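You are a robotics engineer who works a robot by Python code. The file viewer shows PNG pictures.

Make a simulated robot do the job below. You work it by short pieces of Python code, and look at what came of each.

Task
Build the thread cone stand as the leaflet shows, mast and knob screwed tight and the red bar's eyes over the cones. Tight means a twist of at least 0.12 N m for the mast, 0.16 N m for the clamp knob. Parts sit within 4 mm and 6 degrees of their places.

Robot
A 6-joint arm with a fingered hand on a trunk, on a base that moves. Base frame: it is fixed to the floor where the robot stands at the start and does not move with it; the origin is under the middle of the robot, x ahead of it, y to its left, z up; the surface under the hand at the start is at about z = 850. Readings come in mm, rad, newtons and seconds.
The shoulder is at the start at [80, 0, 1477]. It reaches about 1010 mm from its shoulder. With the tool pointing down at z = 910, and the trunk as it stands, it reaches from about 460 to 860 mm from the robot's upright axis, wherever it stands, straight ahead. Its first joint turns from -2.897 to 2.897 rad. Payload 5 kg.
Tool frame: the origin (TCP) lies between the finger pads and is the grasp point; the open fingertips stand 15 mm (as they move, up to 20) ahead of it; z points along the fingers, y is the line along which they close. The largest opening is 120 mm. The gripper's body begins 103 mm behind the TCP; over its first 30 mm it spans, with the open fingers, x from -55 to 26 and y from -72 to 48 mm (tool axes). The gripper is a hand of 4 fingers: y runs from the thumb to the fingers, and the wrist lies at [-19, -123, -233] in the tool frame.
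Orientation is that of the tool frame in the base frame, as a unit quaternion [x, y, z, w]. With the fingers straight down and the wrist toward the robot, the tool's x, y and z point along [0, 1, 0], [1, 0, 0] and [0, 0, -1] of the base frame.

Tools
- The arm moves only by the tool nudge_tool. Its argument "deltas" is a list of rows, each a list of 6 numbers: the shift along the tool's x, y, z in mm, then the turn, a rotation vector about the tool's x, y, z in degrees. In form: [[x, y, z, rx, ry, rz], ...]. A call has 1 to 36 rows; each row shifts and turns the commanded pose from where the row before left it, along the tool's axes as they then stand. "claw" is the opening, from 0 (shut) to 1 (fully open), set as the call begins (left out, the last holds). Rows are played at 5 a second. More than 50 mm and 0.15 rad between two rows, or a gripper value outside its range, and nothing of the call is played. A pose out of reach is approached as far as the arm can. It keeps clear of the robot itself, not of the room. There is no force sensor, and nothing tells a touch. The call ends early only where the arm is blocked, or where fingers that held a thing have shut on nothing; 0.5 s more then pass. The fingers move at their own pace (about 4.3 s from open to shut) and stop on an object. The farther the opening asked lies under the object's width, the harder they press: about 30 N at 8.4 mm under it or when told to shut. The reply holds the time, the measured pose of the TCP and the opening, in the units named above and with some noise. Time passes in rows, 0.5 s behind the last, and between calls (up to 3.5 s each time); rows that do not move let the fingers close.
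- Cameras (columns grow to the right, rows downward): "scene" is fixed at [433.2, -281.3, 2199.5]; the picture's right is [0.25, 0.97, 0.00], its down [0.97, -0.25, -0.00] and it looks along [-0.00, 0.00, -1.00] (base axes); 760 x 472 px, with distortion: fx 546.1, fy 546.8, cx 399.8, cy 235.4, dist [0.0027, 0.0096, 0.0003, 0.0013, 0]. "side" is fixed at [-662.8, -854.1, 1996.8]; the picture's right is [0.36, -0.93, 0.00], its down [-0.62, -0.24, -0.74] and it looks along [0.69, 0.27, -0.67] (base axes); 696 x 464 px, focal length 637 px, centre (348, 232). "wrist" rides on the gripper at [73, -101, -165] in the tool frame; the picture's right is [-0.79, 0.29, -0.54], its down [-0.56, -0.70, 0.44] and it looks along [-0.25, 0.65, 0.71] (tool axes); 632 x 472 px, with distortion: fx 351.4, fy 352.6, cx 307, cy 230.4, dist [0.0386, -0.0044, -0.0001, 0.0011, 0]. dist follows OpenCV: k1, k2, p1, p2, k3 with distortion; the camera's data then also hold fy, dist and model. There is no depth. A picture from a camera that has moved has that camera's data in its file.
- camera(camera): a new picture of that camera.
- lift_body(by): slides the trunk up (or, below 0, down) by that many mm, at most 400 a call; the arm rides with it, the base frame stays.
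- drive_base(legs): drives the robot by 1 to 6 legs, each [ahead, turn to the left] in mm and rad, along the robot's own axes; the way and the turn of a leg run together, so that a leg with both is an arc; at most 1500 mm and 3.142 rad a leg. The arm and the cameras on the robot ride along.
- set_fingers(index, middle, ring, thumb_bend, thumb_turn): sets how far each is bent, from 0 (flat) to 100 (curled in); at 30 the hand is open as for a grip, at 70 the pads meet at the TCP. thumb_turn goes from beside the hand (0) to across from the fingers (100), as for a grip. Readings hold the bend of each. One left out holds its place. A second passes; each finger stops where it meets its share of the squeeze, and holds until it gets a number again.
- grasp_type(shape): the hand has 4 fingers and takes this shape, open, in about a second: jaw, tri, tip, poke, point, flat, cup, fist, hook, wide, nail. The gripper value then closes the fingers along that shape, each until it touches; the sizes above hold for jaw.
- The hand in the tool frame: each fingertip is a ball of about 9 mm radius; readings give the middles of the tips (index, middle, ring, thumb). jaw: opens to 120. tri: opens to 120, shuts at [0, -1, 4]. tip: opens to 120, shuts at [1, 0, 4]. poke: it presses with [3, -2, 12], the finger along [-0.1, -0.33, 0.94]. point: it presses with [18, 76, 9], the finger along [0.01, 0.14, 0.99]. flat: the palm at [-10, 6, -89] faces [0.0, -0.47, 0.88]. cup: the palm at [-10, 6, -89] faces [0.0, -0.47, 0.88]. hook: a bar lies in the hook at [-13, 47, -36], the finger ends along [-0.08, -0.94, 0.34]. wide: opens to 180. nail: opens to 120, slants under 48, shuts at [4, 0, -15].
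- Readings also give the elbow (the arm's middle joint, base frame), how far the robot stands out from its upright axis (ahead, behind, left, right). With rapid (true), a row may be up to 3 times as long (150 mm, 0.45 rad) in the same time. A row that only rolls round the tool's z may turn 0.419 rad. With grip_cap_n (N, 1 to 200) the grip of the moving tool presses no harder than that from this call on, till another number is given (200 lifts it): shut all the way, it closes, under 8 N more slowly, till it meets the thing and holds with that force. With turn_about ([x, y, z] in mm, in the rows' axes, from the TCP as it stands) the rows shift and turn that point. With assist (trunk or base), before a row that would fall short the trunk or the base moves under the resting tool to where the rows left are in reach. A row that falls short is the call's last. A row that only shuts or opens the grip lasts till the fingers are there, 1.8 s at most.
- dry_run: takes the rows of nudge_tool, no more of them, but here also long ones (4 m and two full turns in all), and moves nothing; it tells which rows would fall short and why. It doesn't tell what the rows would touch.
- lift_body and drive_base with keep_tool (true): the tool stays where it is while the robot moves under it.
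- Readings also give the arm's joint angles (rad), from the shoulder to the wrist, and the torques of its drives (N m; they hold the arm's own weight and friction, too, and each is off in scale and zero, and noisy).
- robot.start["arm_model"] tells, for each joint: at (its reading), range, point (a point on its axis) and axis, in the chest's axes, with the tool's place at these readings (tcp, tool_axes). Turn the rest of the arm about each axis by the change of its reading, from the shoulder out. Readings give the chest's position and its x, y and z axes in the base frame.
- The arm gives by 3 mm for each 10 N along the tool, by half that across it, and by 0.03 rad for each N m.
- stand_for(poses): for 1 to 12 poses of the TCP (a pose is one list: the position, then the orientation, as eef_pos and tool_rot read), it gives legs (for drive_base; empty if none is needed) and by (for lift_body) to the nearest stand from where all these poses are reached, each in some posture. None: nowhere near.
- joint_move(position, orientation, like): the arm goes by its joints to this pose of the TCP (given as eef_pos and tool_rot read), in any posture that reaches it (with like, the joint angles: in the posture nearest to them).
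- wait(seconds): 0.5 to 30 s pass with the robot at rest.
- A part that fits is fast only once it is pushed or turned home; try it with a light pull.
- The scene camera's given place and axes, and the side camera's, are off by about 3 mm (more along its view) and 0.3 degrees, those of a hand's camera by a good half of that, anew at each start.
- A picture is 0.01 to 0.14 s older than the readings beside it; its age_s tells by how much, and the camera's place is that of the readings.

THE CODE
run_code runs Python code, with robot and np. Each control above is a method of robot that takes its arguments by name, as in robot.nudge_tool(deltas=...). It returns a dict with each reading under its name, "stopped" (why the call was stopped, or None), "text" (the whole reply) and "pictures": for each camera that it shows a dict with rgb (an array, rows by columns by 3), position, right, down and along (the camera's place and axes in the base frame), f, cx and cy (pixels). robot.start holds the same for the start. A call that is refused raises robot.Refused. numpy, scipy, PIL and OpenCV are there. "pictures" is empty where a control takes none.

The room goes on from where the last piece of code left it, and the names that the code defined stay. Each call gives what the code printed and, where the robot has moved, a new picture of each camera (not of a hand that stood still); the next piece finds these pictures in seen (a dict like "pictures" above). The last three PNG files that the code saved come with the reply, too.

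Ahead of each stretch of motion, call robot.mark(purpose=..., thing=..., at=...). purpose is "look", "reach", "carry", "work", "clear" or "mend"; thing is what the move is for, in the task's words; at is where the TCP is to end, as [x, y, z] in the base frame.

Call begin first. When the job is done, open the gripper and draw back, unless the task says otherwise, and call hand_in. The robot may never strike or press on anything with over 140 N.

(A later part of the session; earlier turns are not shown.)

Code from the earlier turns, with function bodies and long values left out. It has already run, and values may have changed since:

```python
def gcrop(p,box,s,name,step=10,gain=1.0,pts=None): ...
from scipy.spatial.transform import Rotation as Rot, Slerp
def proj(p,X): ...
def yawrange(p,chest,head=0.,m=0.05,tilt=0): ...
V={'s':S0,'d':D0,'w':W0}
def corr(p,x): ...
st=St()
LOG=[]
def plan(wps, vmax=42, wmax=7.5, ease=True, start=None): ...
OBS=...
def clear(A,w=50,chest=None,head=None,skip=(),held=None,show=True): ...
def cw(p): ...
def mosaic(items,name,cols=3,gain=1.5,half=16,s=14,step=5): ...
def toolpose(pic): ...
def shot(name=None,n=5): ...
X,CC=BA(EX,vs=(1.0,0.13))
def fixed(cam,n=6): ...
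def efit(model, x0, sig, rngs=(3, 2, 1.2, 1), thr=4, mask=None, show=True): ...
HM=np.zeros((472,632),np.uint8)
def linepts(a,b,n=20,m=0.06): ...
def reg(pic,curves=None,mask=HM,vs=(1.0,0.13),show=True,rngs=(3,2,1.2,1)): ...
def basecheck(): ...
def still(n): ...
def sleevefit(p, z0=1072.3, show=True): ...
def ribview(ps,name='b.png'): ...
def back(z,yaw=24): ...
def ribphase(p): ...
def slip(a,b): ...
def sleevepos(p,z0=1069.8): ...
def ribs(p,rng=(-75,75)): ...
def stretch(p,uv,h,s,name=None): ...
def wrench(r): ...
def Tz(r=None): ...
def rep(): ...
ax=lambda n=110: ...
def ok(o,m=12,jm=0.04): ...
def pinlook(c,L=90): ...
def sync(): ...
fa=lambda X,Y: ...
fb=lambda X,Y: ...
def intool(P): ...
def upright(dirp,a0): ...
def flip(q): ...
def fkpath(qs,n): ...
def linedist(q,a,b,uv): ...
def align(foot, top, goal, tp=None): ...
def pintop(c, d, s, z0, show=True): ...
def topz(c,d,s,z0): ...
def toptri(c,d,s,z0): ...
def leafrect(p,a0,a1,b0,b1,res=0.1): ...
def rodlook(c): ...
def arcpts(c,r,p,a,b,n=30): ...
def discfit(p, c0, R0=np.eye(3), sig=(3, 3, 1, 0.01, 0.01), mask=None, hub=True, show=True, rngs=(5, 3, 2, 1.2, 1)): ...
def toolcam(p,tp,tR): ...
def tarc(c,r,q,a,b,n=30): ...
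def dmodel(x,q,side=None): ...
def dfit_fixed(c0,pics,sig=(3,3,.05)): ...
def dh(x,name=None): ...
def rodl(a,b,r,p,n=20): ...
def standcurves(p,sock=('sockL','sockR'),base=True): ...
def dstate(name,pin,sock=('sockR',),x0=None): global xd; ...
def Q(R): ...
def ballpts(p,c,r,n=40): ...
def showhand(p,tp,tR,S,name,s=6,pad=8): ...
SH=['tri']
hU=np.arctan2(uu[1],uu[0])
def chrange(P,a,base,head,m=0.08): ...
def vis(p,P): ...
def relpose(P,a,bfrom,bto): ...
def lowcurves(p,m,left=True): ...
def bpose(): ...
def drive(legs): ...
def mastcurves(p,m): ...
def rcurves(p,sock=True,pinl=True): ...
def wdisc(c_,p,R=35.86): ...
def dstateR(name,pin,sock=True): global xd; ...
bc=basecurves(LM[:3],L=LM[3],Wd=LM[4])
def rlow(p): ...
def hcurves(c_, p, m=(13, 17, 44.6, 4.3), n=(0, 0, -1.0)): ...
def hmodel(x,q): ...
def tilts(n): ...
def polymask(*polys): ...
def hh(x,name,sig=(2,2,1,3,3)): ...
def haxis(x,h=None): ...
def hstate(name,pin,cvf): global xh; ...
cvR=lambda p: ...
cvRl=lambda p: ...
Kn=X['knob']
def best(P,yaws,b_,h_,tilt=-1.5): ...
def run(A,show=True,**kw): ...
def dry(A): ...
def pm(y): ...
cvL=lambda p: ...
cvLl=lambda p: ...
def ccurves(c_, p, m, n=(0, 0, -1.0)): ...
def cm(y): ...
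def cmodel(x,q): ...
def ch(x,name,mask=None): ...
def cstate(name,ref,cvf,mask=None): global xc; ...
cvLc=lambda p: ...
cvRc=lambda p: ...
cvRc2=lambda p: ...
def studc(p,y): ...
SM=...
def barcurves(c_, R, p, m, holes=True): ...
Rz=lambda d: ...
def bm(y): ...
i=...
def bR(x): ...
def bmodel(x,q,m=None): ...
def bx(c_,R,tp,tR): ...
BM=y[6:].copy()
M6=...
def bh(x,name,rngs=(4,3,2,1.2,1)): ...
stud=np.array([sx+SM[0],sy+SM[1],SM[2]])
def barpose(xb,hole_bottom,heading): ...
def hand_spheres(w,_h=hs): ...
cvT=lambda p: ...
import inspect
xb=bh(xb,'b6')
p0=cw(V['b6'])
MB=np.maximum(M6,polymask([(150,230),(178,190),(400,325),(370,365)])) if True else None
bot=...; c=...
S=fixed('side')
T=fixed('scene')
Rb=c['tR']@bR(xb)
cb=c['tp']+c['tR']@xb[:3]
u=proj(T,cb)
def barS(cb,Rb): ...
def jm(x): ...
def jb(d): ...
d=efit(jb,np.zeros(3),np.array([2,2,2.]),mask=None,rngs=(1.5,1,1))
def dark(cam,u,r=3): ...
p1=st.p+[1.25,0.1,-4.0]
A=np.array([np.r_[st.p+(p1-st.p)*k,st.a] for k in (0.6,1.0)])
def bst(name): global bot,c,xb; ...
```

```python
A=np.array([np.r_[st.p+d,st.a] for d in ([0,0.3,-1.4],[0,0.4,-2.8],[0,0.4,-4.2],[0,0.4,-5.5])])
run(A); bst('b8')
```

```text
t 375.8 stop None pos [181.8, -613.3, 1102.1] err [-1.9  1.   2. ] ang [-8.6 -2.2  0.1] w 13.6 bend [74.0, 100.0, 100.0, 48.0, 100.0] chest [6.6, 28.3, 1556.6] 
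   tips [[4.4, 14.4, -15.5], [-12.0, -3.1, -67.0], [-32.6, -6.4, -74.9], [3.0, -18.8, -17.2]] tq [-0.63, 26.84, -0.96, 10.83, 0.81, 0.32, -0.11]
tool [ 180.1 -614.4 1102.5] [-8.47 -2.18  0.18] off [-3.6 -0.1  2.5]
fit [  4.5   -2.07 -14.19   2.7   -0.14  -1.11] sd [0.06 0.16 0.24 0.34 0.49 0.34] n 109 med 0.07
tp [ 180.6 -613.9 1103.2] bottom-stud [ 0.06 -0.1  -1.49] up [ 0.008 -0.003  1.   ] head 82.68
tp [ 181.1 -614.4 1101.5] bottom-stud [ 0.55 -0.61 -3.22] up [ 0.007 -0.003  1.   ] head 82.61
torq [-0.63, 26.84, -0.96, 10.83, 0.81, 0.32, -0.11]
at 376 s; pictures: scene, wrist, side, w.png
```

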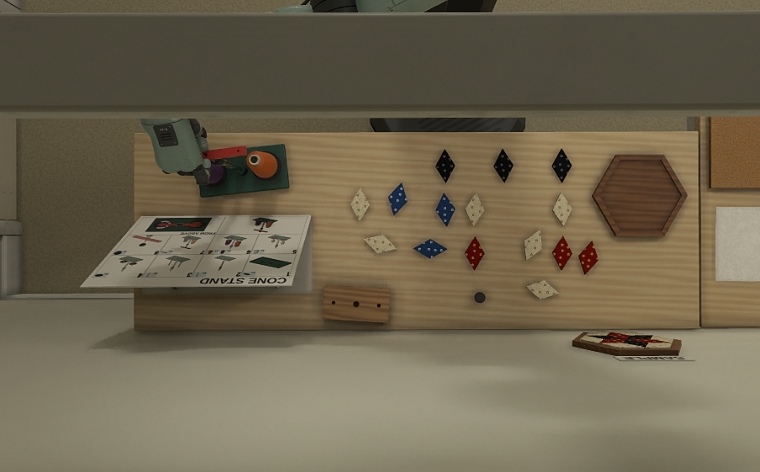

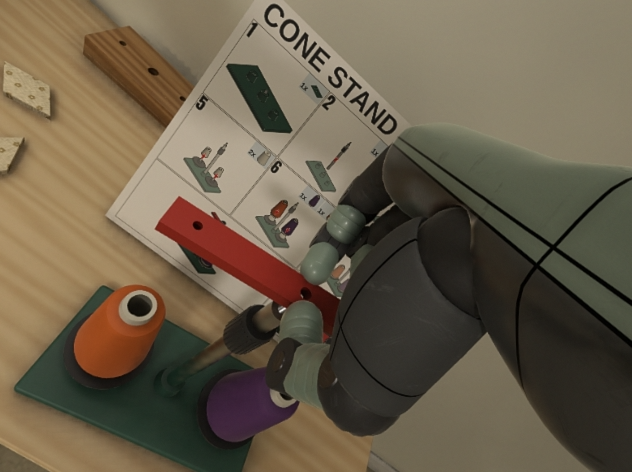

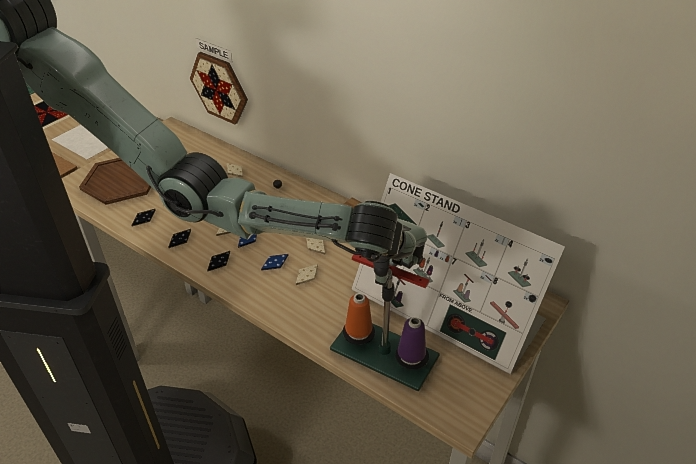

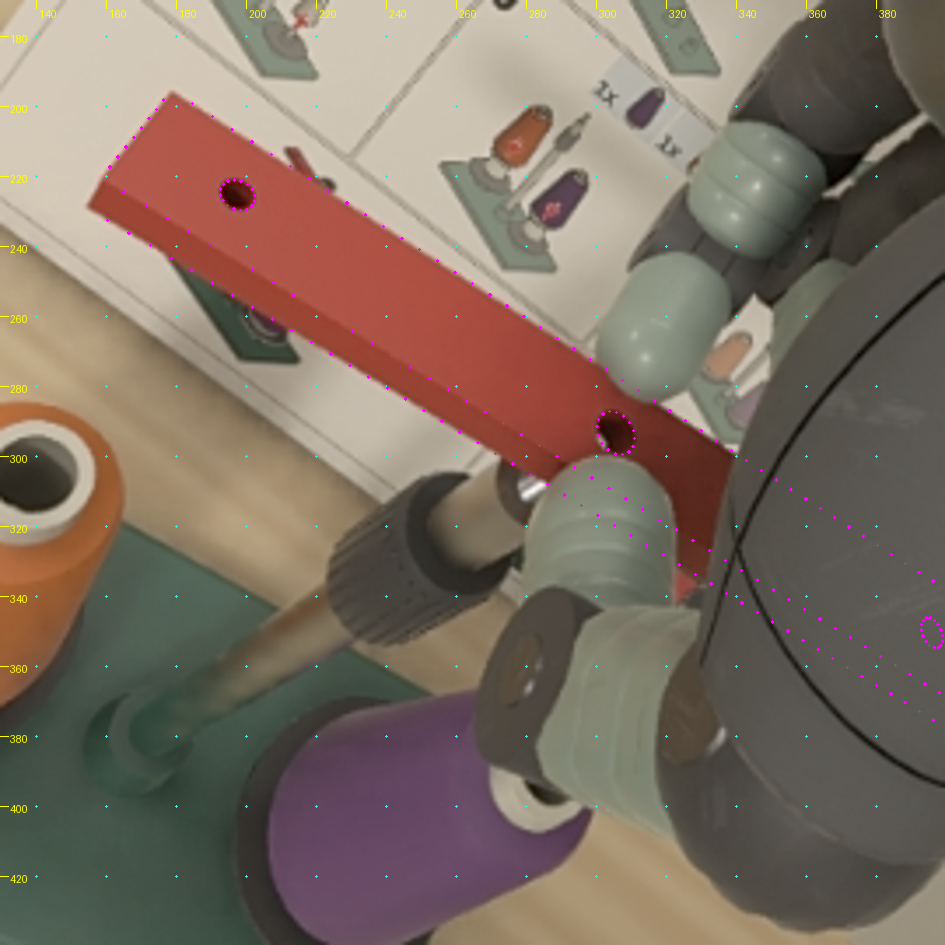

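```python
A=np.array([np.r_[st.p+d,st.a] for d in ([-0.1,0.1,-1.5],[-0.2,0.2,-3.2],[-0.2,0.2,-5.2],[-0.2,0.2,-7.5])])
run(A); bst('b9')
```

```text
t 377.0 stop None pos [181.5, -612.9, 1092.8] err [-2.   1.2  0.2] ang [-8.5 -2.2  0.1] w 13.6 bend [74.0, 100.0, 100.0, 48.0, 100.0] chest [6.6, 28.4, 1556.6] 
   tips [[4.4, 14.4, -15.5], [-12.0, -3.1, -67.0], [-32.6, -6.4, -74.9], [3.0, -18.8, -17.2]] tq [-0.31, 27.58, -0.96, 10.33, 0.87, 0.36, -0.15]
tool [ 180.5 -614.3 1094.9] [-8.63 -2.2   0.14] off [-3.  -0.2  2.4]
fit [  4.52  -2.32 -14.61   2.78  -0.37  -0.8 ] sd [0.06 0.18 0.27 0.34 0.49 0.34] n 109 med 0.07
tp [ 180.8 -613.6 1093.9] bottom-stud [ -0.03   0.25 -10.42] up [0.009 0.001 1.   ] head 82.22
tp [ 181.1 -613.9 1092.9] bottom-stud [  0.3   -0.07 -11.41] up [0.009 0.001 1.   ] head 82.3
torq [-0.31, 27.58, -0.96, 10.33, 0.87, 0.36, -0.15]
at 377 s; pictures: scene, wrist, side, w.png
```

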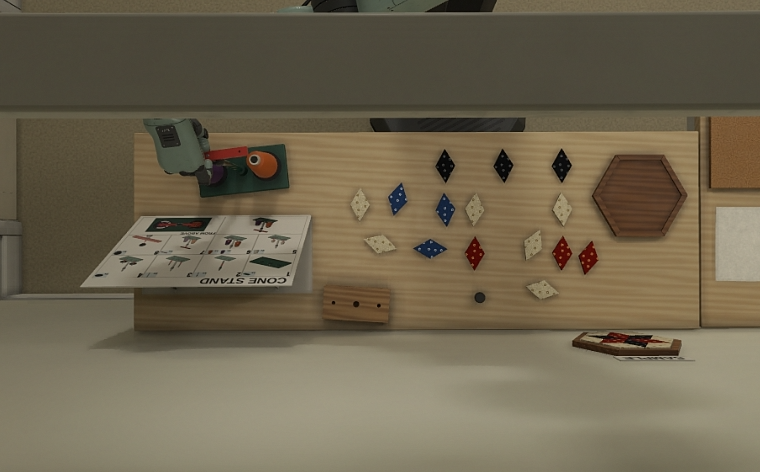

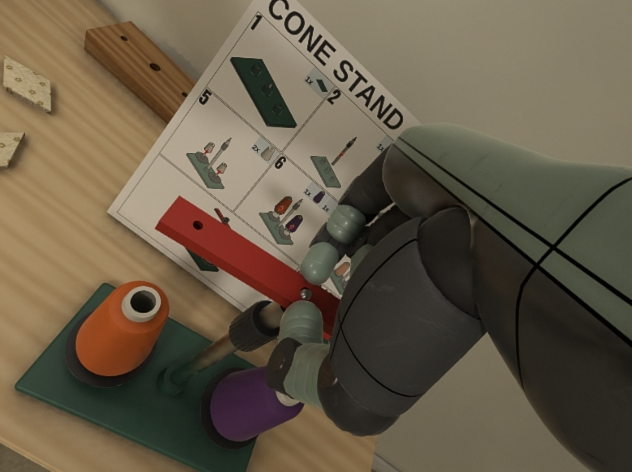

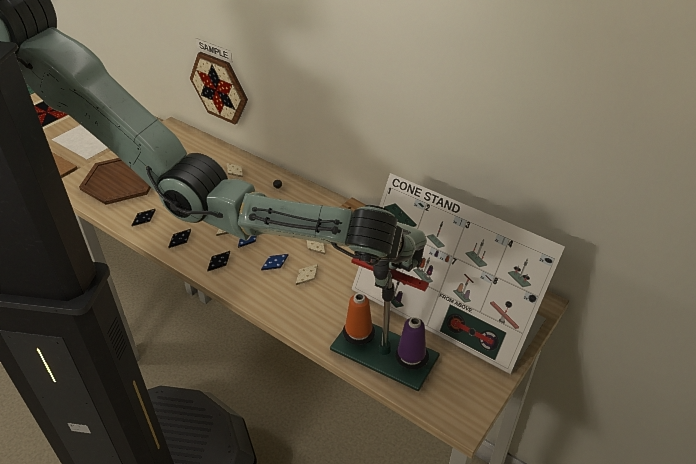

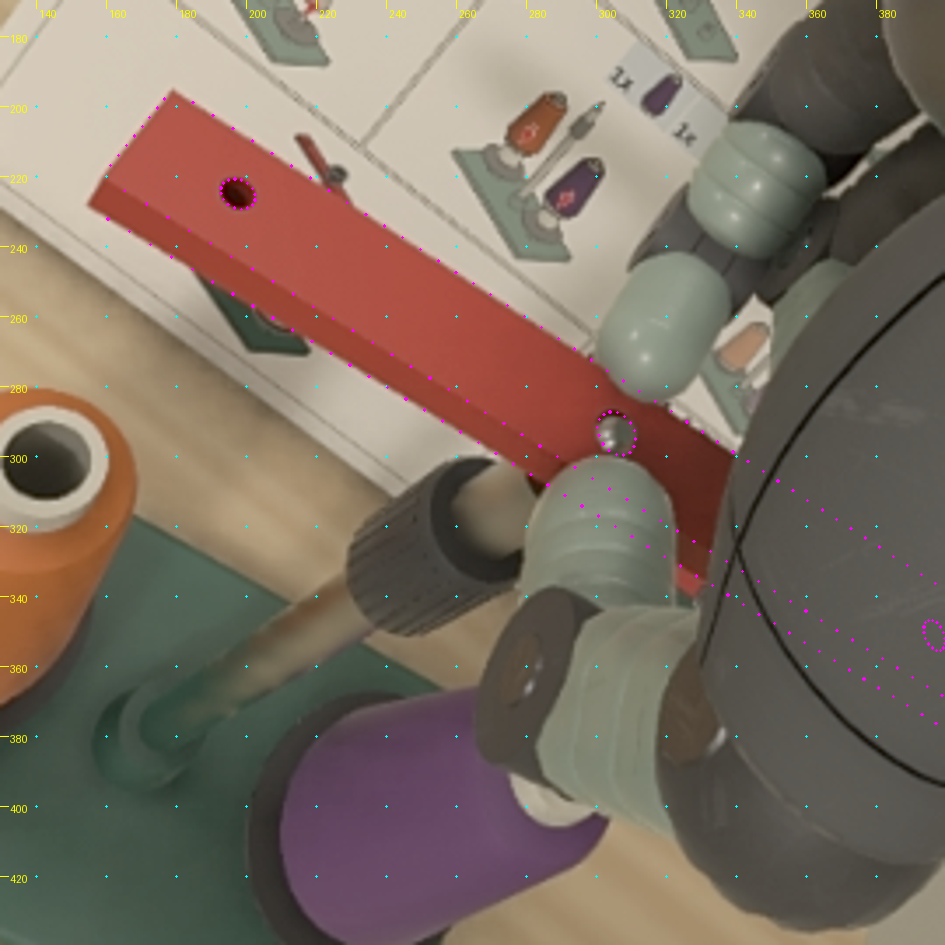

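```python
A=np.array([np.r_[st.p+d,st.a+[e,0,0]] for d,e in (([0,0,-2.2],0.1),([-0.1,0,-4.6],0.2),([-0.1,0,-6.4],0.3),([-0.1,0,-7.7],0.3))])
run(A); bst('b10')
```

```text
t 378.1 stop None pos [180.8, -613.9, 1086.2] err [-2.6  0.2  1.3] ang [-8.  -2.2  0.2] w 13.1 bend [74.0, 100.0, 100.0, 48.0, 100.0] chest [6.6, 28.3, 1556.6] 
   tips [[4.4, 14.4, -15.5], [-12.0, -3.1, -67.0], [-33.0, -6.1, -76.2], [3.2, -18.8, -16.2]] tq [-0.12, 28.31, -0.31, 9.7, 0.89, 0.27, -0.13]
tool [ 179.9 -614.9 1087.1] [-7.98 -2.05  0.22] off [-3.5 -0.8  2.3]
fit [  4.64  -2.43 -13.83   0.25   0.36  -1.23] sd [0.05 0.19 0.29 0.35 0.5  0.32] n 105 med 0.07
tp [ 181.  -614.6 1086.6] bottom-stud [  0.44  -0.61 -18.51] up [-0.036 -0.007  0.999] head 83.31
tp [ 181.2 -614.8 1086.1] bottom-stud [  0.59  -0.83 -19.  ] up [-0.037 -0.008  0.999] head 83.28
torq [-0.12, 28.31, -0.31, 9.7, 0.89, 0.27, -0.13]
at 378 s; pictures: scene, wrist, side, w.png
```

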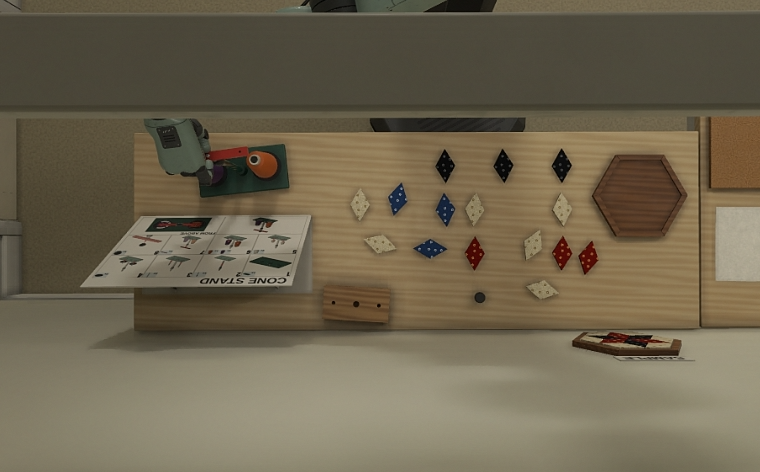

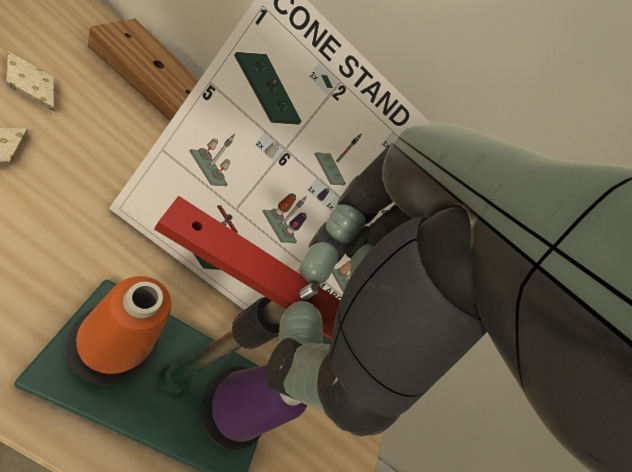

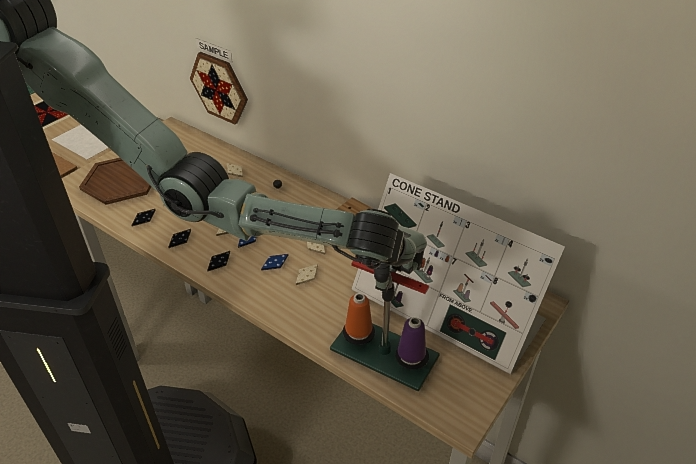

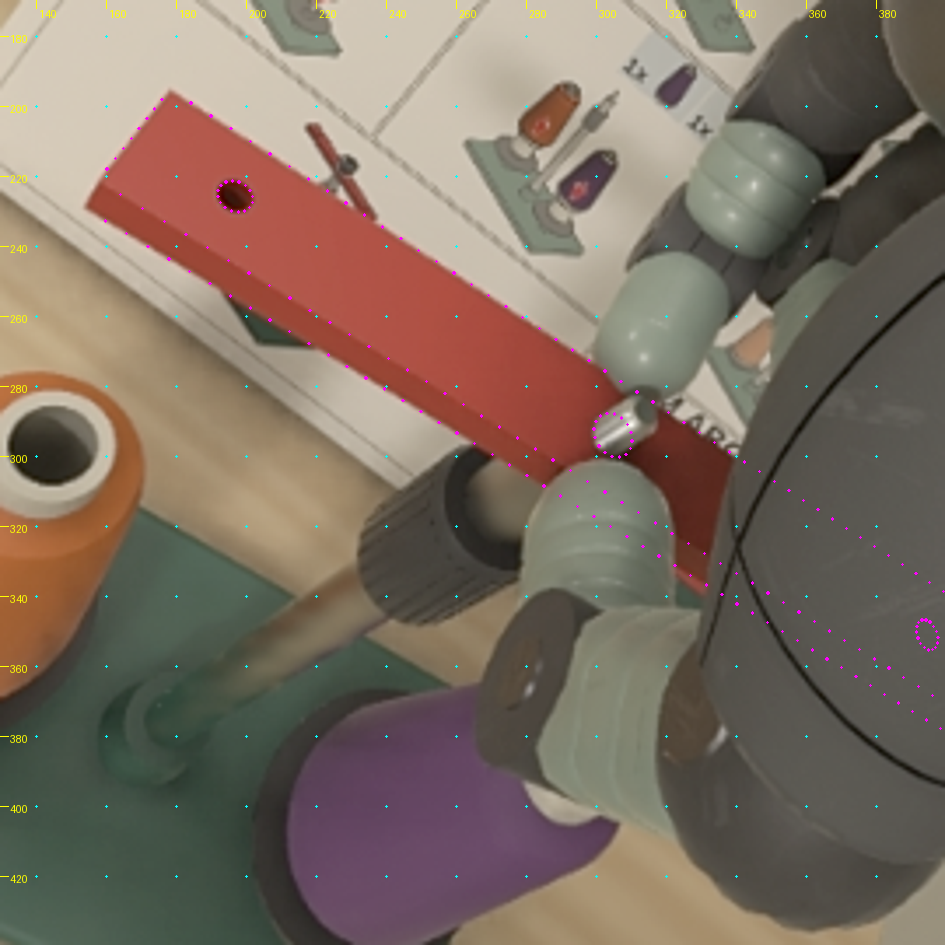

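```python
print(X['knob'],Kn)
K0=np.array([630.3,-124.3,865.])
items=[]
for k,p in V.items():
    if p['rgb'].shape[:2]!=(472,632): continue
    q=cw(p); d=(K0-q['position'])@np.array(q['along'])
    if d<50: continue
    u=proj(q,K0); ang=np.degrees(np.arccos(d/np.linalg.norm(K0-q['position'])))
    if ang<55 and 10<u[0]<622 and 10<u[1]<462 and not HM[int(u[1]),int(u[0])]:
        items.append((k,u,d)); print(k,u.round(),round(d),(K0-q['position']).round())
```

```text
[ 630.33  -124.295  865.058] [ 630.33  -124.295  865.058]
w [ 99. 210.] 399 [ 210.   96. -401.]
w1 [ 92. 239.] 454 [ 210.   97. -478.]
h1a [366.  26.] 828 [ 318.  888. -198.]
h1d [373.  16.] 792 [ 306.  867. -168.]
h2b [309.  53.] 377 [ 198. -327. -176.]
h2c [310.  56.] 378 [ 194. -329. -177.]
at 378 s; pictures: none, as the robot has not moved
```

```python
mosaic([(cw(V[k]),u,None,22 if d<500 else 11) for k,u,d in items],'m.png',cols=3,gain=2.0,half=22,s=10)
```

```text
at 378 s; pictures: m.png
```

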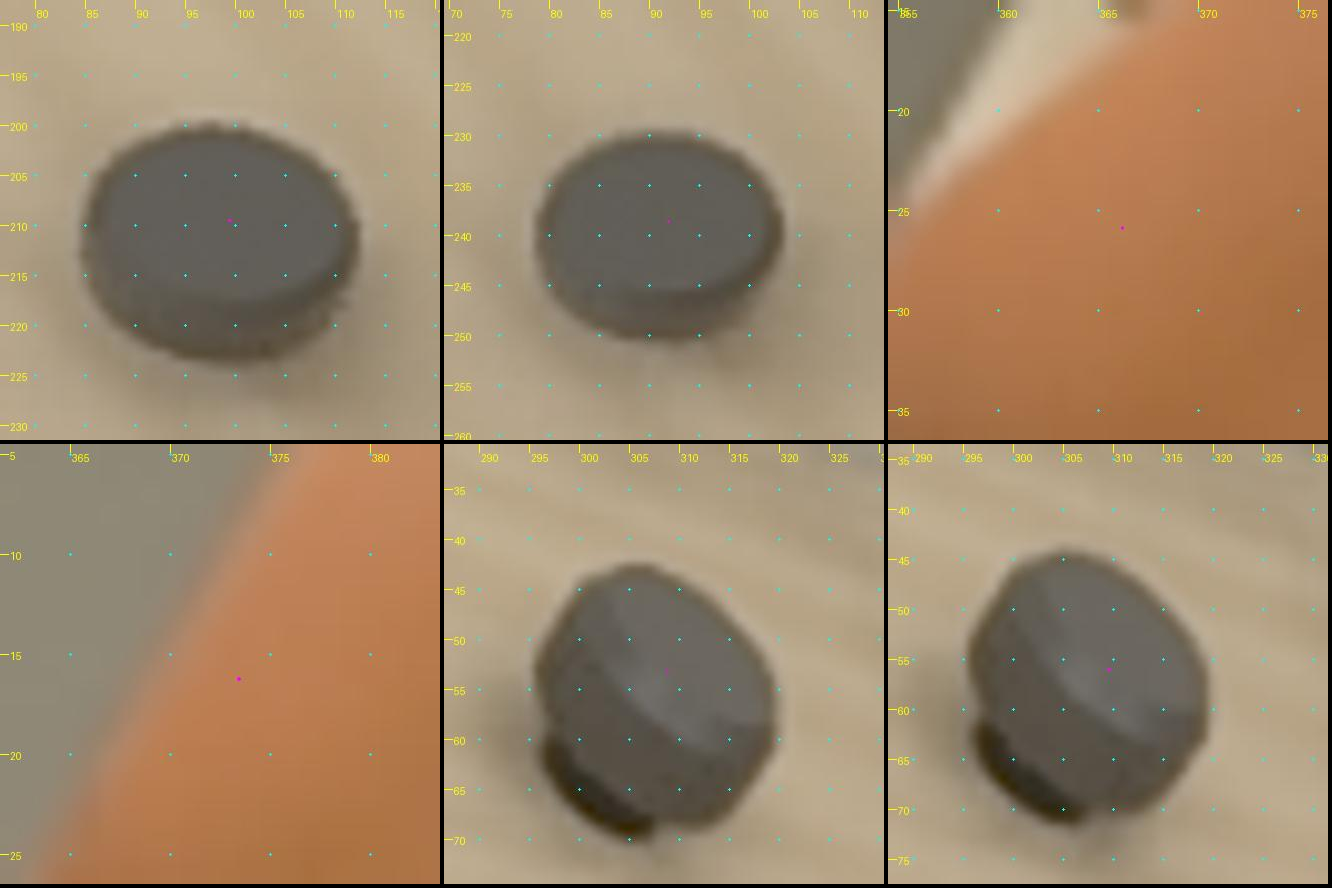

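```python
def kcur(k,p,full=True):
    x,y,zt,zb,R,rn=k
    cv=[arcpts(np.array([x,y,zt]),R,p,95,265,24),arcpts(np.array([x,y,zb]),R,p,-85,85,24)]+rodl([x,y,zb+1],[x,y,zt-1],R,p,5)
    if full: cv.append(arcpts(np.array([x,y,zt]),R,p,-70,70,16))
    dv=p['position']-[x,y,zb]
    if (zb-851)*np.linalg.norm(dv[:2])/dv[2]>R-rn+4: cv.append(arcpts(np.array([x,y,851.]),rn,p,-55,55,12))
    return cv
PV=[cw(V[k]) for k in ('w','w1','h2b','h2c')]
def km(x):
    out=[]
    for i,p in enumerate(PV): out+=[(p,proj(p,k)+x[6+2*i:8+2*i]) for k in kcur(x[:6],p)]
    for p in (S,T): out+=[(p,proj(p,k)) for k in kcur(x[:6],p,False)[:2]]
    return out
kx=efit(km,np.r_[630.3,-124.3,869,858,13,8,np.zeros(8)],np.r_[3,3,4,4,2,2,np.full(8,1.0)],rngs=(4,3,2,1.2,1),thr=2)
KN=kx[:6].copy()
mosaic([(p,proj(p,K0),np.vstack([m[1] for m in km(kx) if m[0] is p]),22 if i<4 else 11) for i,p in enumerate(PV+[S,T])],'m.png',cols=3,gain=2.0,half=22,s=10)
```

```text
fit [ 630.29 -124.64  866.24  857.44   13.02    8.68   -0.78    0.86   -0.77    0.37    0.3     0.6    -0.61   -0.65] sd [0.2  0.18 0.3  0.31 0.04 0.53 0.2  0.16 0.18 0.15 0.29 0.21 0.29 0.21] n 403 med 0.14
at 378 s; pictures: m.png
```

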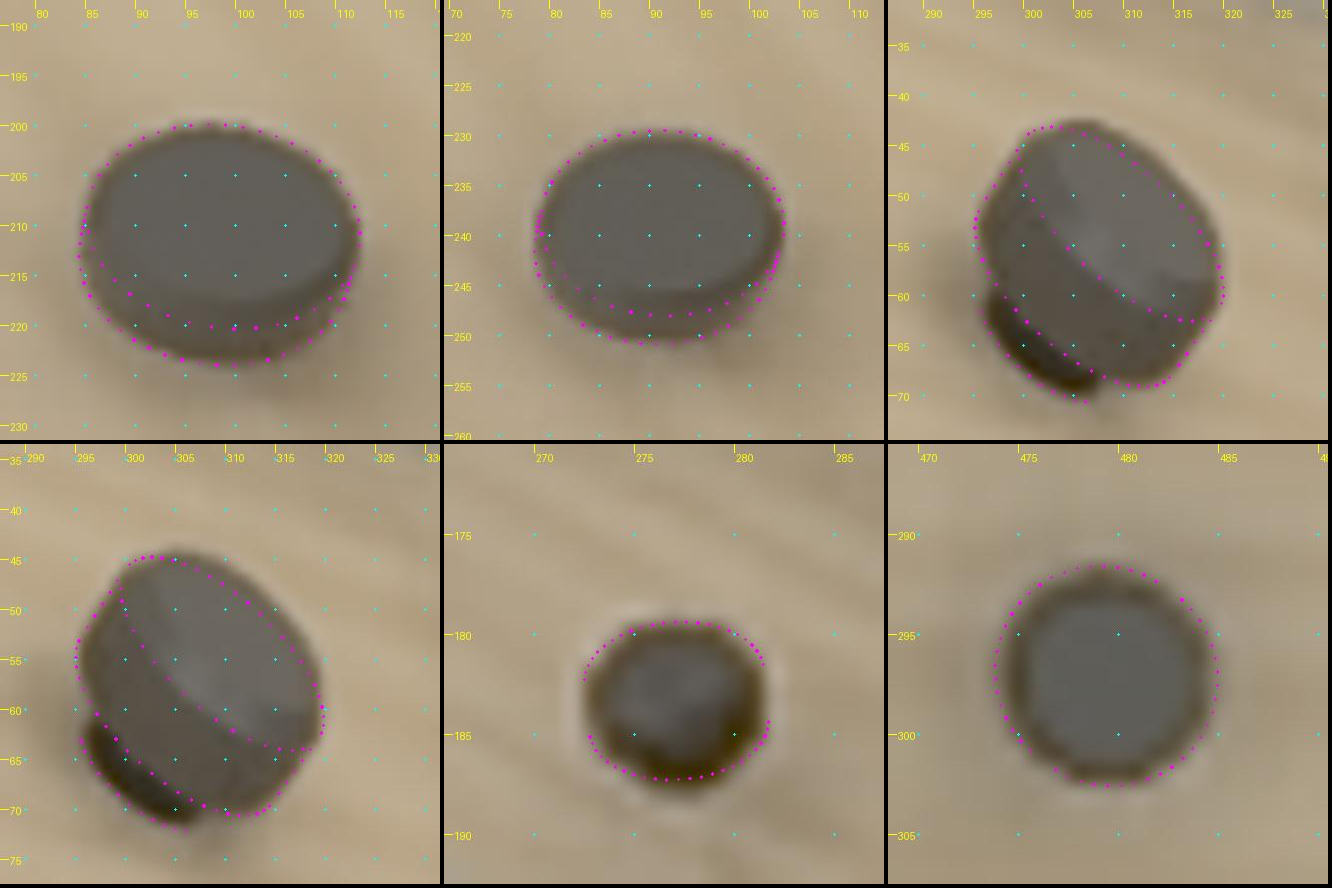

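```python
base=bpose(); print(base,st.chest,st.head)
for y in (20,10,0,-14,-30,-45,-60,-75):
    print(y,chrange(np.array([630.3,-124.6,866.5]),(y,-1.5,0),st.chest,st.head), chrange(np.array([178.5,-609,1130]),(y,-1.5,0),st.chest,st.head))
for z in (1556.6,1520,1480):
    print(z,yawrange(np.array([178.5,-609,1120.]),np.r_[st.chest[:2],z],st.head))
print(type(LOG[0]), LOG[0].keys() if isinstance(LOG[0],dict) else LOG[0])
rows=[]
for r in LOG:
    if isinstance(r,dict) and r.get('shape')=='tri':
        t=np.array(r['fingertips']); rows.append(np.r_[r['gripper_width'],t[0],t[1],t[3]])
rows=np.array(rows); rows=rows[np.argsort(rows[:,0])]
_,i=np.unique(rows[:,0].round(0),return_index=True); print(rows[i].round(1))
```

```text
[ 6.6   28.3    0.232] [   6.6   28.3 1556.6] 0.23207552750824414
20 (1200, 1560) (1510, 1560)
10 (1200, 1560) (1500, 1560)
0 (1200, 1560) (1470, 1560)
-14 (1200, 1560) (1430, 1560)
-30 (1200, 1560) (1380, 1560)
-45 (1200, 1560) (1350, 1560)
-60 (1210, 1560) (1340, 1560)
-75 (1250, 1560) (1340, 1560)
1556.6 [(-200, -200), (-185, 20), (160, 160), (175, 180)]
1520 [(-165, 25)]
1480 [(-155, 15), (30, 30)]
<class 'tuple'> (array([ 520.4, -289.8, 1181. ]), array([0., 0., 0.]), {'stopped': None, 'text': 'clock: 1.5\neef_pos: [521.5, -289.6, 1181.9]\ntool_rot: [0.707, 0.707, 0.001, 0.0]\ngripper_width: 119.8\nshape: jaw\nbend: [30.0, 30.0, 30.0, 30.0, 97.0]\nfingertips: [[8.1, 68.1, 4.2], [-14.4, 69.3, 4.4], [-35.5, 69.2, -0.3], [-0.2, -70.0, 2.5]]\njoint angles: [0.773, 0.377, 0.0, 2.026, 0.456, -1.876, -0.515]\njoint torques: [0.02, 18.78, -0.91, 9.26, 0.36, 1.08, -0.04]\nelbow: [216.5, -129.2, 1187.3]\ntrunk travel left (down, up): [-832.0, 8.0]\nrobot x, y, heading: [3.5, -1.0, 0.004]\nstands out: [613.0, 296.0, 338.0, 363.0]\nchest position: [0.4, -0.4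, 1552.2]\nchest axes: [[1.0, 0.0, -0.0001], [0.0, 1.0, 0.0001], [0.0001, -0.0001, 1.0]]', 'clock': 1.5, 'eef_pos': [521.5, -289.6, 1181.9], 'tool_rot': [0.707, 0.707, 0.001, 0.0], 'gripper_width': 119.8, 'shape': 'jaw', 'bend': [30.0, 30.0, 30.0, 30.0, 97.0], 'fingertips': [[8.1, 68.1, 4.2], [-14.4, 69.3, 4.4], [-35.5, 69.2, -0.3], [-0.2, -70.0, 2.5]], 'joint angles': [0.773, 0.377, 0.0, 2.026, 0.456, -1.876, -0.515], 'joint torques': [0.02, 18.78, -0.91, 9.26, 0.36, 1.08, -0.04], 'elbow': [216.5, -129.2, 1187.3], 'trunk travel left (down, up)': [-832.0, 8.0], 'robot x, y, heading': [3.5, -1.0, 0.004], 'stands out': [613.0, 296.0, 338.0, 363.0], 'chest position': [0.4, -0.4, 1552.2], 'chest axes': [[1.0, 0.0, -0.0001], [0.0, 1.0, 0.0001], [0.0001, -0.0001, 1.0]]}, {})
Traceback (most recent call last):
  File "code196", line 11, in <module>
    rows=np.array(rows); rows=rows[np.argsort(rows[:,0])]
                                              ~~~~^^^^^
IndexError: too many indices for array: array is 1-dimensional, but 2 were indexed
at 378 s; pictures: none, as the robot has not moved
```

```python
rows=[]
for e in LOG:
    r=e[2]
    if r.get('shape')=='tri':
        t=np.array(r['fingertips']); rows.append(np.r_[r['gripper_width'],t[0],t[1],t[3],t[2],r['clock'],e[3].get('grip_cap_n',-1),e[3].get('claw',-1)])
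rows=np.array(rows); rows=rows[np.argsort(rows[:,0])]
_,i=np.unique((rows[:,0]*2).round(0),return_index=True); 
np.set_printoptions(linewidth=200,suppress=True); print(rows[i].round(1))
```

```text
[[  0.   10.7   5.2   4.  -12.6   5.2   3.7   0.4  -8.8   2.7 -33.6  -9.3 -67.2 168.9  -1.   -1. ]
 [  8.7  12.4  14.    5.  -13.4  10.9   4.   -6.6 -15.8   1.6 -33.1  -4.5 -78.7 112.1  -1.   -1. ]
 [  8.9  13.1  12.6   5.1 -13.4  10.9   4.   -6.2 -16.    1.7 -33.1  -4.5 -78.7 111.1  -1.   -1. ]
 [ 12.8  10.8  15.8   4.4 -11.7  12.1   3.6  -0.5 -17.9   4.2 -32.8  -7.9 -70.6 108.4  -1.   -1. ]
 [ 13.3  10.6  13.5   4.9 -11.8  13.    4.2  -0.5 -19.1   2.8 -32.9  -4.9 -78.2 260.4  -1.   -1. ]
 [ 13.9  12.1  13.1   4.9 -12.3  17.    4.   -3.4 -17.8   2.4 -32.9  -4.4 -78.6 102.3  -1.   -1. ]
 [ 14.4  12.2  15.    4.7 -11.1  15.    4.   -0.5 -17.6   2.8 -34.8  -5.2 -77.5  21.7  -1.   -1. ]
 [ 14.9  12.3  16.4   4.2 -12.1  15.6   3.9  -0.5 -17.6   2.8 -33.   -5.7 -78.    9.7  -1.   -1. ]
 [ 15.3  10.5  16.    5.3 -10.6  15.3   3.5  -0.5 -19.3   3.  -32.7  -4.5 -76.7  42.7  -1.   -1. ]
 [ 15.9  10.8  17.6   4.9 -11.4  17.    4.2  -0.1 -18.2   2.9 -33.1  -7.8 -72.   38.3  -1.   -1. ]
 [ 16.3  11.   16.1   3.9 -10.8  14.7   5.1  -0.1 -17.6   3.4 -33.7  -5.6 -77.1  87.5  -1.   -1. ]
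 [ 16.9  11.   15.5   4.5 -11.6  13.9   4.1  -0.4 -19.8   2.9 -33.1  -3.8 -76.8  79.4  -1.   -1. ]
 [ 17.3  11.4  17.5   5.6 -12.4  15.4   3.2   0.7 -18.3   2.9 -33.1  -3.8 -76.8  75.   -1.   -1. ]
 [ 18.6  11.4  16.4   6.1 -10.8  17.8   5.3  -1.4 -24.4   3.5 -33.7  -7.6 -71.  307.7  -1.   -1. ]
 [ 19.   10.   17.3   4.4 -10.8  17.9   4.   -1.  -24.    4.1 -33.6  -4.8 -78.1 315.1  -1.   -1. ]
 [ 19.4  12.8  17.3   4.8 -10.8  17.9   4.    0.1 -24.4   3.7 -33.6  -4.8 -78.1 317.6  -1.   -1. ]
 [ 20.3  12.   17.6   5.4 -10.7  18.1   4.5   0.7 -23.6   4.6 -33.   -4.7 -78.6 283.3  -1.   -1. ]
 [ 20.8  11.   14.1   3.4 -12.   14.4   2.6   0.5 -15.6   0.8 -33.   -5.3 -77.9 211.8  -1.   -1. ]
 [ 25.3  10.7  18.5   3.6 -12.5  18.8   4.2   0.7 -24.9   2.6 -33.2  -5.9 -78.4 210.1  -1.   -1. ]
 [ 26.8  11.   23.4   5.4 -12.2  22.9   5.5  -0.1 -23.9   3.3 -33.2  -9.  -65.7 166.1  -1.   -1. ]
 [ 30.3  11.7  23.7   5.1 -12.2  23.8   5.3  -0.4 -24.8   3.8 -33.3  -9.3 -66.3 172.   -1.   -1. ]
 [ 31.   12.   25.5   5.5 -10.9  25.1   5.    0.  -26.5   3.6 -33.6  -8.2 -64.5 106.7  -1.   -1. ]
 [ 31.9  12.4  23.9   4.3 -10.8  23.    3.9  -1.6 -30.4   4.  -32.3  -4.2 -77.5 354.4  -1.   -1. ]
 [ 32.8  11.7  24.9   4.8 -12.   25.2   3.7   0.8 -26.9   4.3 -33.1  -8.3 -66.5  58.5  -1.   -1. ]
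 [ 33.3  11.9  25.2   5.5 -10.7  24.4   3.8  -0.4 -27.6   4.3 -32.5  -7.8 -66.1  36.6  -1.   -1. ]
 [ 33.8  10.9  25.3   5.5 -10.4  25.4   3.3  -0.3 -26.3   2.6 -33.2  -7.9 -65.2  71.2  -1.   -1. ]
 [ 34.3  10.7  25.    5.  -11.7  24.    4.2  -1.6 -30.4   4.  -32.7  -7.8 -71.1 346.1  -1.   -1. ]
 [ 36.5  12.   26.7   4.7 -10.9  27.2   4.2   0.1 -28.5   3.6 -33.6  -9.2 -66.4  25.2  -1.   -1. ]
 [ 39.8  11.1  28.6   5.3 -10.3  29.    5.    0.4 -29.8   2.3 -32.4  -9.6 -65.9 252.2  -1.   -1. ]
 [ 40.3  11.1  28.6   5.3 -10.3  29.    5.    0.4 -29.8   2.3 -32.4  -9.6 -65.9 236.2  -1.   -1. ]
 [ 41.9  11.5  29.9   5.4 -12.5  29.6   4.5  -0.4 -31.    2.7 -32.8  -8.2 -66.  205.6  -1.   -1. ]
 [ 43.1  11.3  30.6   5.2 -11.   28.2   3.8   0.3 -32.3   3.6 -32.4  -9.6 -65.9 230.7  -1.   -1. ]
 [ 45.7  10.5  33.3   5.6 -11.5  32.9   4.9   0.2 -34.1   3.9 -33.2  -7.6 -66.9 298.9  -1.   -1. ]
 [ 45.8  10.5  33.3   5.6 -11.5  32.9   4.9   0.2 -34.1   3.9 -33.2  -7.6 -66.9 304.1  -1.   -1. ]
 [ 46.7  11.6  32.1   4.6 -11.1  32.4   4.5  -0.1 -33.    2.2 -33.   -8.2 -65.9 269.3  -1.   -1. ]
 [ 47.6  10.7  33.4   4.  -10.7  33.4   5.2   0.  -34.    4.4 -32.7  -8.5 -65.6   5.3  -1.   -1. ]
 [ 47.8  11.3  32.5   4.6 -11.7  34.    4.   -0.1 -35.1   3.8 -32.9  -8.1 -65.9 319.4  -1.   -1. ]
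 [ 48.4  12.   32.9   5.  -11.4  33.3   4.1   0.5 -34.4   2.9 -32.4  -8.3 -66.3 114.2  -1.   -1. ]
 [ 59.6  10.9  40.2   4.8 -12.5  39.5   4.9   0.2 -41.2   4.1 -32.9  -8.1 -65.9 323.5  -1.   -1. ]
 [ 60.   12.6  38.5   5.3 -10.4  38.8   5.9   0.2 -40.2   3.3 -33.1  -7.8 -66.6 358.9  -1.   -1. ]
 [ 60.3  12.6  38.5   5.3 -10.4  38.8   5.9   0.2 -40.2   3.3 -32.2  -7.8 -66.4 360.6  -1.   -1. ]
 [ 62.4  11.4  40.6   4.3 -11.7  39.6   4.2   0.  -40.8   4.  -32.8  -7.5 -65.7 344.   -1.   -1. ]
 [111.5  10.6  65.2   5.2 -11.5  62.5   5.8  -1.  -68.7   2.5 -32.8  -8.2 -66.  198.   -1.   -1. ]
 [113.3  10.8  61.3   5.8 -11.1  60.1   5.1   1.1 -68.5   3.2 -33.2  -7.5 -65.9 162.2  -1.   -1. ]
 [118.4  11.3  68.1   3.5 -10.5  69.    4.7  -0.2 -70.    2.5 -33.5  -9.6 -58.6   2.4  -1.   -1. ]]
at 378 s; pictures: none, as the robot has not moved
```

```python
robot.mark(purpose='clear',thing='red bar',at=[184,-612,1142])
A=np.vstack([still(3),plan([(st.p+[0,0,14],st.a),([184,-612,1142],(-7,-2,0.2))],vmax=16)])
print(A.round(1))
run(A,claw=0.27)
shot('b11',8)
S=fixed('side'); T=fixed('scene')
```

```text
[[ 183.4 -614.1 1084.9   -7.9   -2.5    0.3]
 [ 183.4 -614.1 1084.9   -7.9   -2.5    0.3]
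 [ 183.4 -614.1 1084.9   -7.9   -2.5    0.3]
 [ 183.4 -614.1 1091.2   -7.9   -2.5    0.3]
 [ 183.4 -614.  1103.9   -7.9   -2.5    0.3]
 [ 183.5 -613.6 1116.6   -7.7   -2.4    0.3]
 [ 183.8 -612.9 1129.3   -7.4   -2.2    0.2]
 [ 183.9 -612.3 1138.2   -7.1   -2.1    0.2]
 [ 184.  -612.  1142.    -7.    -2.     0.2]]
t 381.4 stop None pos [181.4, -612.0, 1143.3] err [-2.6  0.   1.3] ang [-7.1 -1.6 -0.1] w 32.2 bend [71.0, 93.0, 95.0, 48.0, 100.0] chest [6.7, 28.5, 1556.6] 
   tips [[3.8, 25.1, -14.9], [-12.2, -5.7, -56.7], [-33.1, -8.2, -66.0], [4.2, -26.7, -16.2]] tq [-0.42, 28.02, -1.28, 9.95, 0.7, 0.14, -0.11]
tool [ 182.1 -611.7 1144.1] [-6.96 -1.68  0.08] off [-1.9  0.3  2.1]
at 381 s; pictures: scene, wrist, side
```

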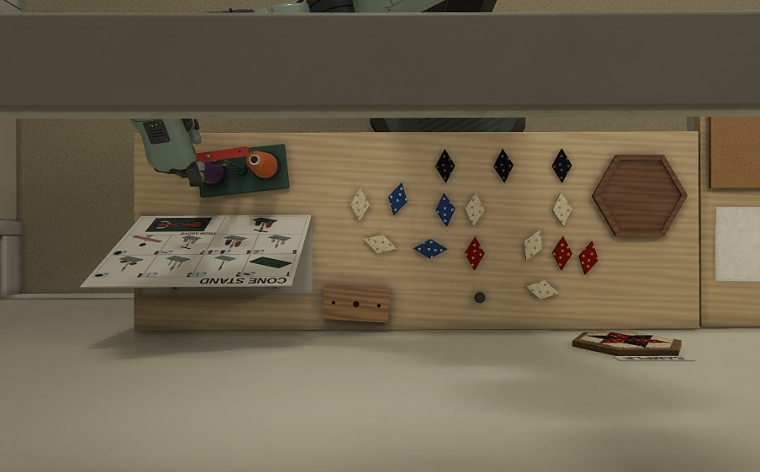

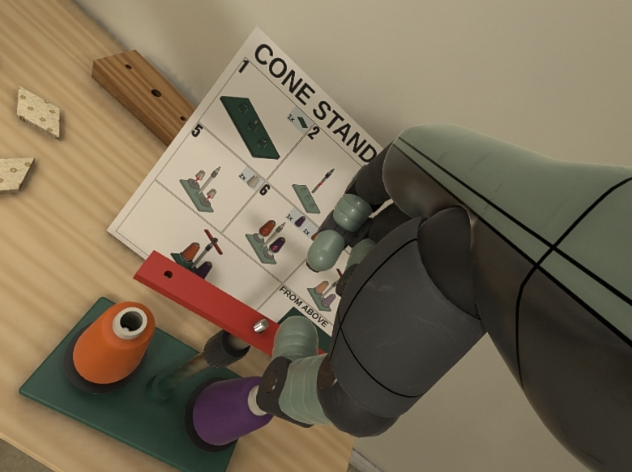

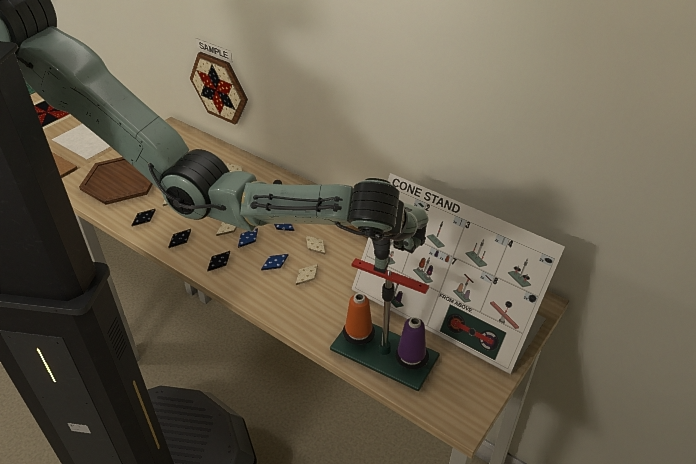

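```python
p0=cw(V['b11']); c=reg(V['b11'],cvT(p0)+[bc['left'],bc['near']]+studc(p0,SM)[:1],mask=M6)
def wR(x): return Rz(x[3])@Rot.from_rotvec(np.radians([x[4],x[5],0])).as_matrix()
def wbar(x,cams): return [(p,proj(p,k)) for p in cams for k in barcurves(x[:3],wR(x),p,BM,holes=p['rgb'].shape[1]==632)]
WB=efit(lambda x:wbar(x,[c]),np.r_[178.5,-609,1100.7,83,0,0],np.r_[1,1,1.5,3,1,1],mask=M6,thr=2.5)
efit(lambda x:wbar(x,[S,T]),WB,np.r_[1,1,1.5,3,1,1],rngs=(1.5,1,1),thr=2.5)
gcrop(c,(110,220,360,420),5,'w.png',step=20,gain=1.4,pts=np.vstack([m[1] for m in wbar(WB,[c])]+[proj(c,k) for k in studc(c,SM)]))
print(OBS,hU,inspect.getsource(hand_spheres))
```

```text
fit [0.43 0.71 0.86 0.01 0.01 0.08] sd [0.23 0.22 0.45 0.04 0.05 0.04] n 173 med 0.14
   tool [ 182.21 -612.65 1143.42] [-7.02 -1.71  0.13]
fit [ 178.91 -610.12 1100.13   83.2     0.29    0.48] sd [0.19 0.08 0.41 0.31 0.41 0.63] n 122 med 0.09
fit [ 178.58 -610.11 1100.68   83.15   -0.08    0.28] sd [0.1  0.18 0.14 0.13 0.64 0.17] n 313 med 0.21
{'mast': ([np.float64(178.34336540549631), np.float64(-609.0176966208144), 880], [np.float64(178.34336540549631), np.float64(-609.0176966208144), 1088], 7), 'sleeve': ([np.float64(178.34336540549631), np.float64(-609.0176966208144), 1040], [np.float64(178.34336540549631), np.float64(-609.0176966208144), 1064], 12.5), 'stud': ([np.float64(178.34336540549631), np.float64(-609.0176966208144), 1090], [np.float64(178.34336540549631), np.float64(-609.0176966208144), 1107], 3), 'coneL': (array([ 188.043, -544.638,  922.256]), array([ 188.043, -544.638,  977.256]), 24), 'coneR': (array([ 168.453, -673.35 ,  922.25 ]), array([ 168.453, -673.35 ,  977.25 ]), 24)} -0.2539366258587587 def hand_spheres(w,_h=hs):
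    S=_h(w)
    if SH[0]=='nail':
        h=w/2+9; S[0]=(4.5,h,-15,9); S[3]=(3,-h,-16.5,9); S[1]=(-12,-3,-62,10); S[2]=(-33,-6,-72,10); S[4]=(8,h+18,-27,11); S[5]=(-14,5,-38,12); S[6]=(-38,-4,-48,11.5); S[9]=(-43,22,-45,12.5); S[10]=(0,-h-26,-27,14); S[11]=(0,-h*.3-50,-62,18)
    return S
at 381 s; pictures: w.png
```

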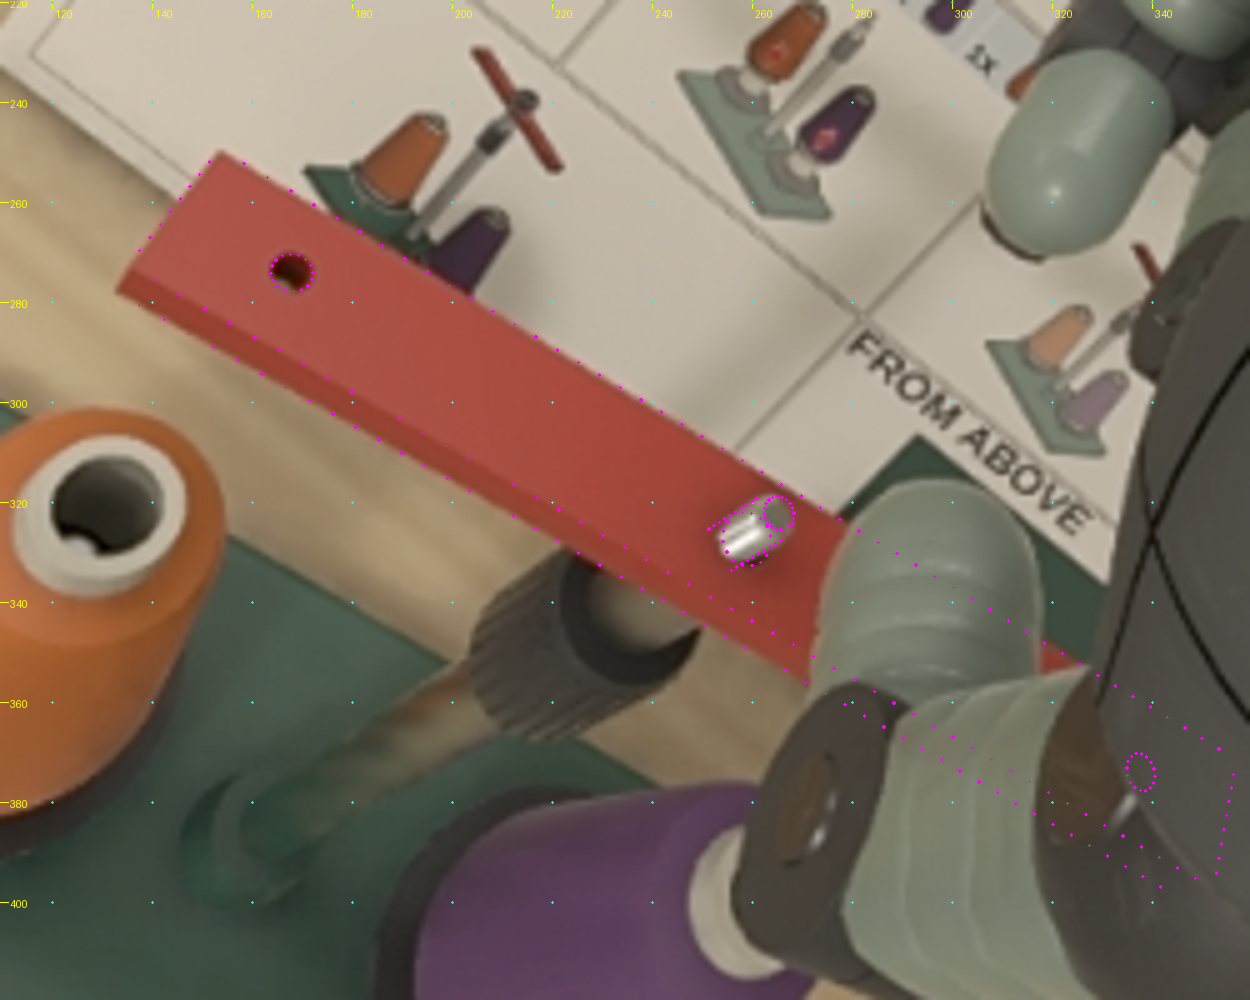

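```python
d_=Rz(83.2)@[1,0,0]
OBS['bar']=(np.array([178.6,-609.6,1096.8])-73*d_,np.array([178.6,-609.6,1096.8])+73*d_,10)
SH[0]='tri'
for yk in (10,0,-14):
    A=plan([([330,-400,1135],(-3+yk*0.2,-1.5,0)),([590,-160,985],(yk,-1.5,0)),([630.3,-124.6,900],(yk,-1.5,0))])
    o=clear(A[:8],120); o=clear(A,60)
    clear(np.array([[630.3,-124.6,866.5,yk,-1.5,0]]),44)
print(A.round(0))
```

```text
8 rows {'jm': (0.08, 5, 4), 'mast': (59.21, 0, 3), 'stud': (52.57, 0, 3), 'bar': (27.93, 2, 3)}
20 rows {'jm': (0.08, 5, 4), 'wall': (13.95, 19, 5), 'table': (34.98, 19, 3), 'mast': (41.94, 0, 3), 'sleeve': (57.96, 0, 3), 'stud': (30.8, 0, 3), 'bar': (22.49, 1, 3)}
1 rows {'jm': (1.06, 0, 4), 'wall': (19.04, 0, 5), 'table': (1.31, 0, 0)}
8 rows {'jm': (0.1, 5, 4), 'mast': (59.22, 0, 3), 'stud': (52.58, 0, 3), 'bar': (28.08, 2, 3)}
20 rows {'jm': (0.1, 5, 4), 'wall': (12.89, 19, 5), 'table': (34.98, 19, 3), 'mast': (41.94, 0, 3), 'sleeve': (57.97, 0, 3), 'stud': (30.81, 0, 3), 'bar': (22.49, 1, 3)}
1 rows {'jm': (1.13, 0, 4), 'wall': (18.31, 0, 5), 'table': (1.31, 0, 0)}
8 rows {'jm': (0.11, 4, 4), 'mast': (59.24, 0, 3), 'stud': (52.62, 0, 3), 'bar': (28.43, 2, 3)}
20 rows {'jm': (0.11, 4, 4), 'wall': (14.28, 19, 5), 'table': (34.98, 19, 3), 'mast': (41.96, 0, 3), 'sleeve': (57.99, 0, 3), 'stud': (30.84, 0, 3), 'bar': (22.49, 1, 3)}
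1 rows {'jm': (1.18, 0, 4), 'wall': (19.88, 0, 5), 'table': (1.31, 0, 0)}
[[ 194. -594. 1142.   -7.   -2.    0.]
 [ 215. -560. 1142.   -6.   -2.    0.]
 [ 236. -525. 1141.   -6.   -2.    0.]
 [ 259. -492. 1140.   -6.   -2.    0.]
 [ 283. -459. 1138.   -6.   -2.    0.]
 [ 308. -427. 1137.   -6.   -2.    0.]
 [ 334. -396. 1135.   -6.   -2.    0.]
 [ 361. -366. 1129.   -6.   -2.    0.]
 [ 388. -338. 1121.   -7.   -2.    0.]
 [ 416. -311. 1109.   -8.   -2.    0.]
 [ 445. -286. 1095.   -9.   -2.    0.]
 [ 473. -261. 1080.  -10.   -2.    0.]
 [ 500. -237. 1062.  -11.   -2.    0.]
 [ 527. -214. 1043.  -12.   -2.    0.]
 [ 554. -191. 1022.  -13.   -2.    0.]
 [ 579. -170.  998.  -14.   -2.    0.]
 [ 600. -151.  970.  -14.   -2.    0.]
 [ 618. -136.  937.  -14.   -2.    0.]
 [ 627. -127.  911.  -14.   -2.    0.]
 [ 630. -125.  900.  -14.   -2.    0.]]
at 381 s; pictures: none, as the robot has not moved
```

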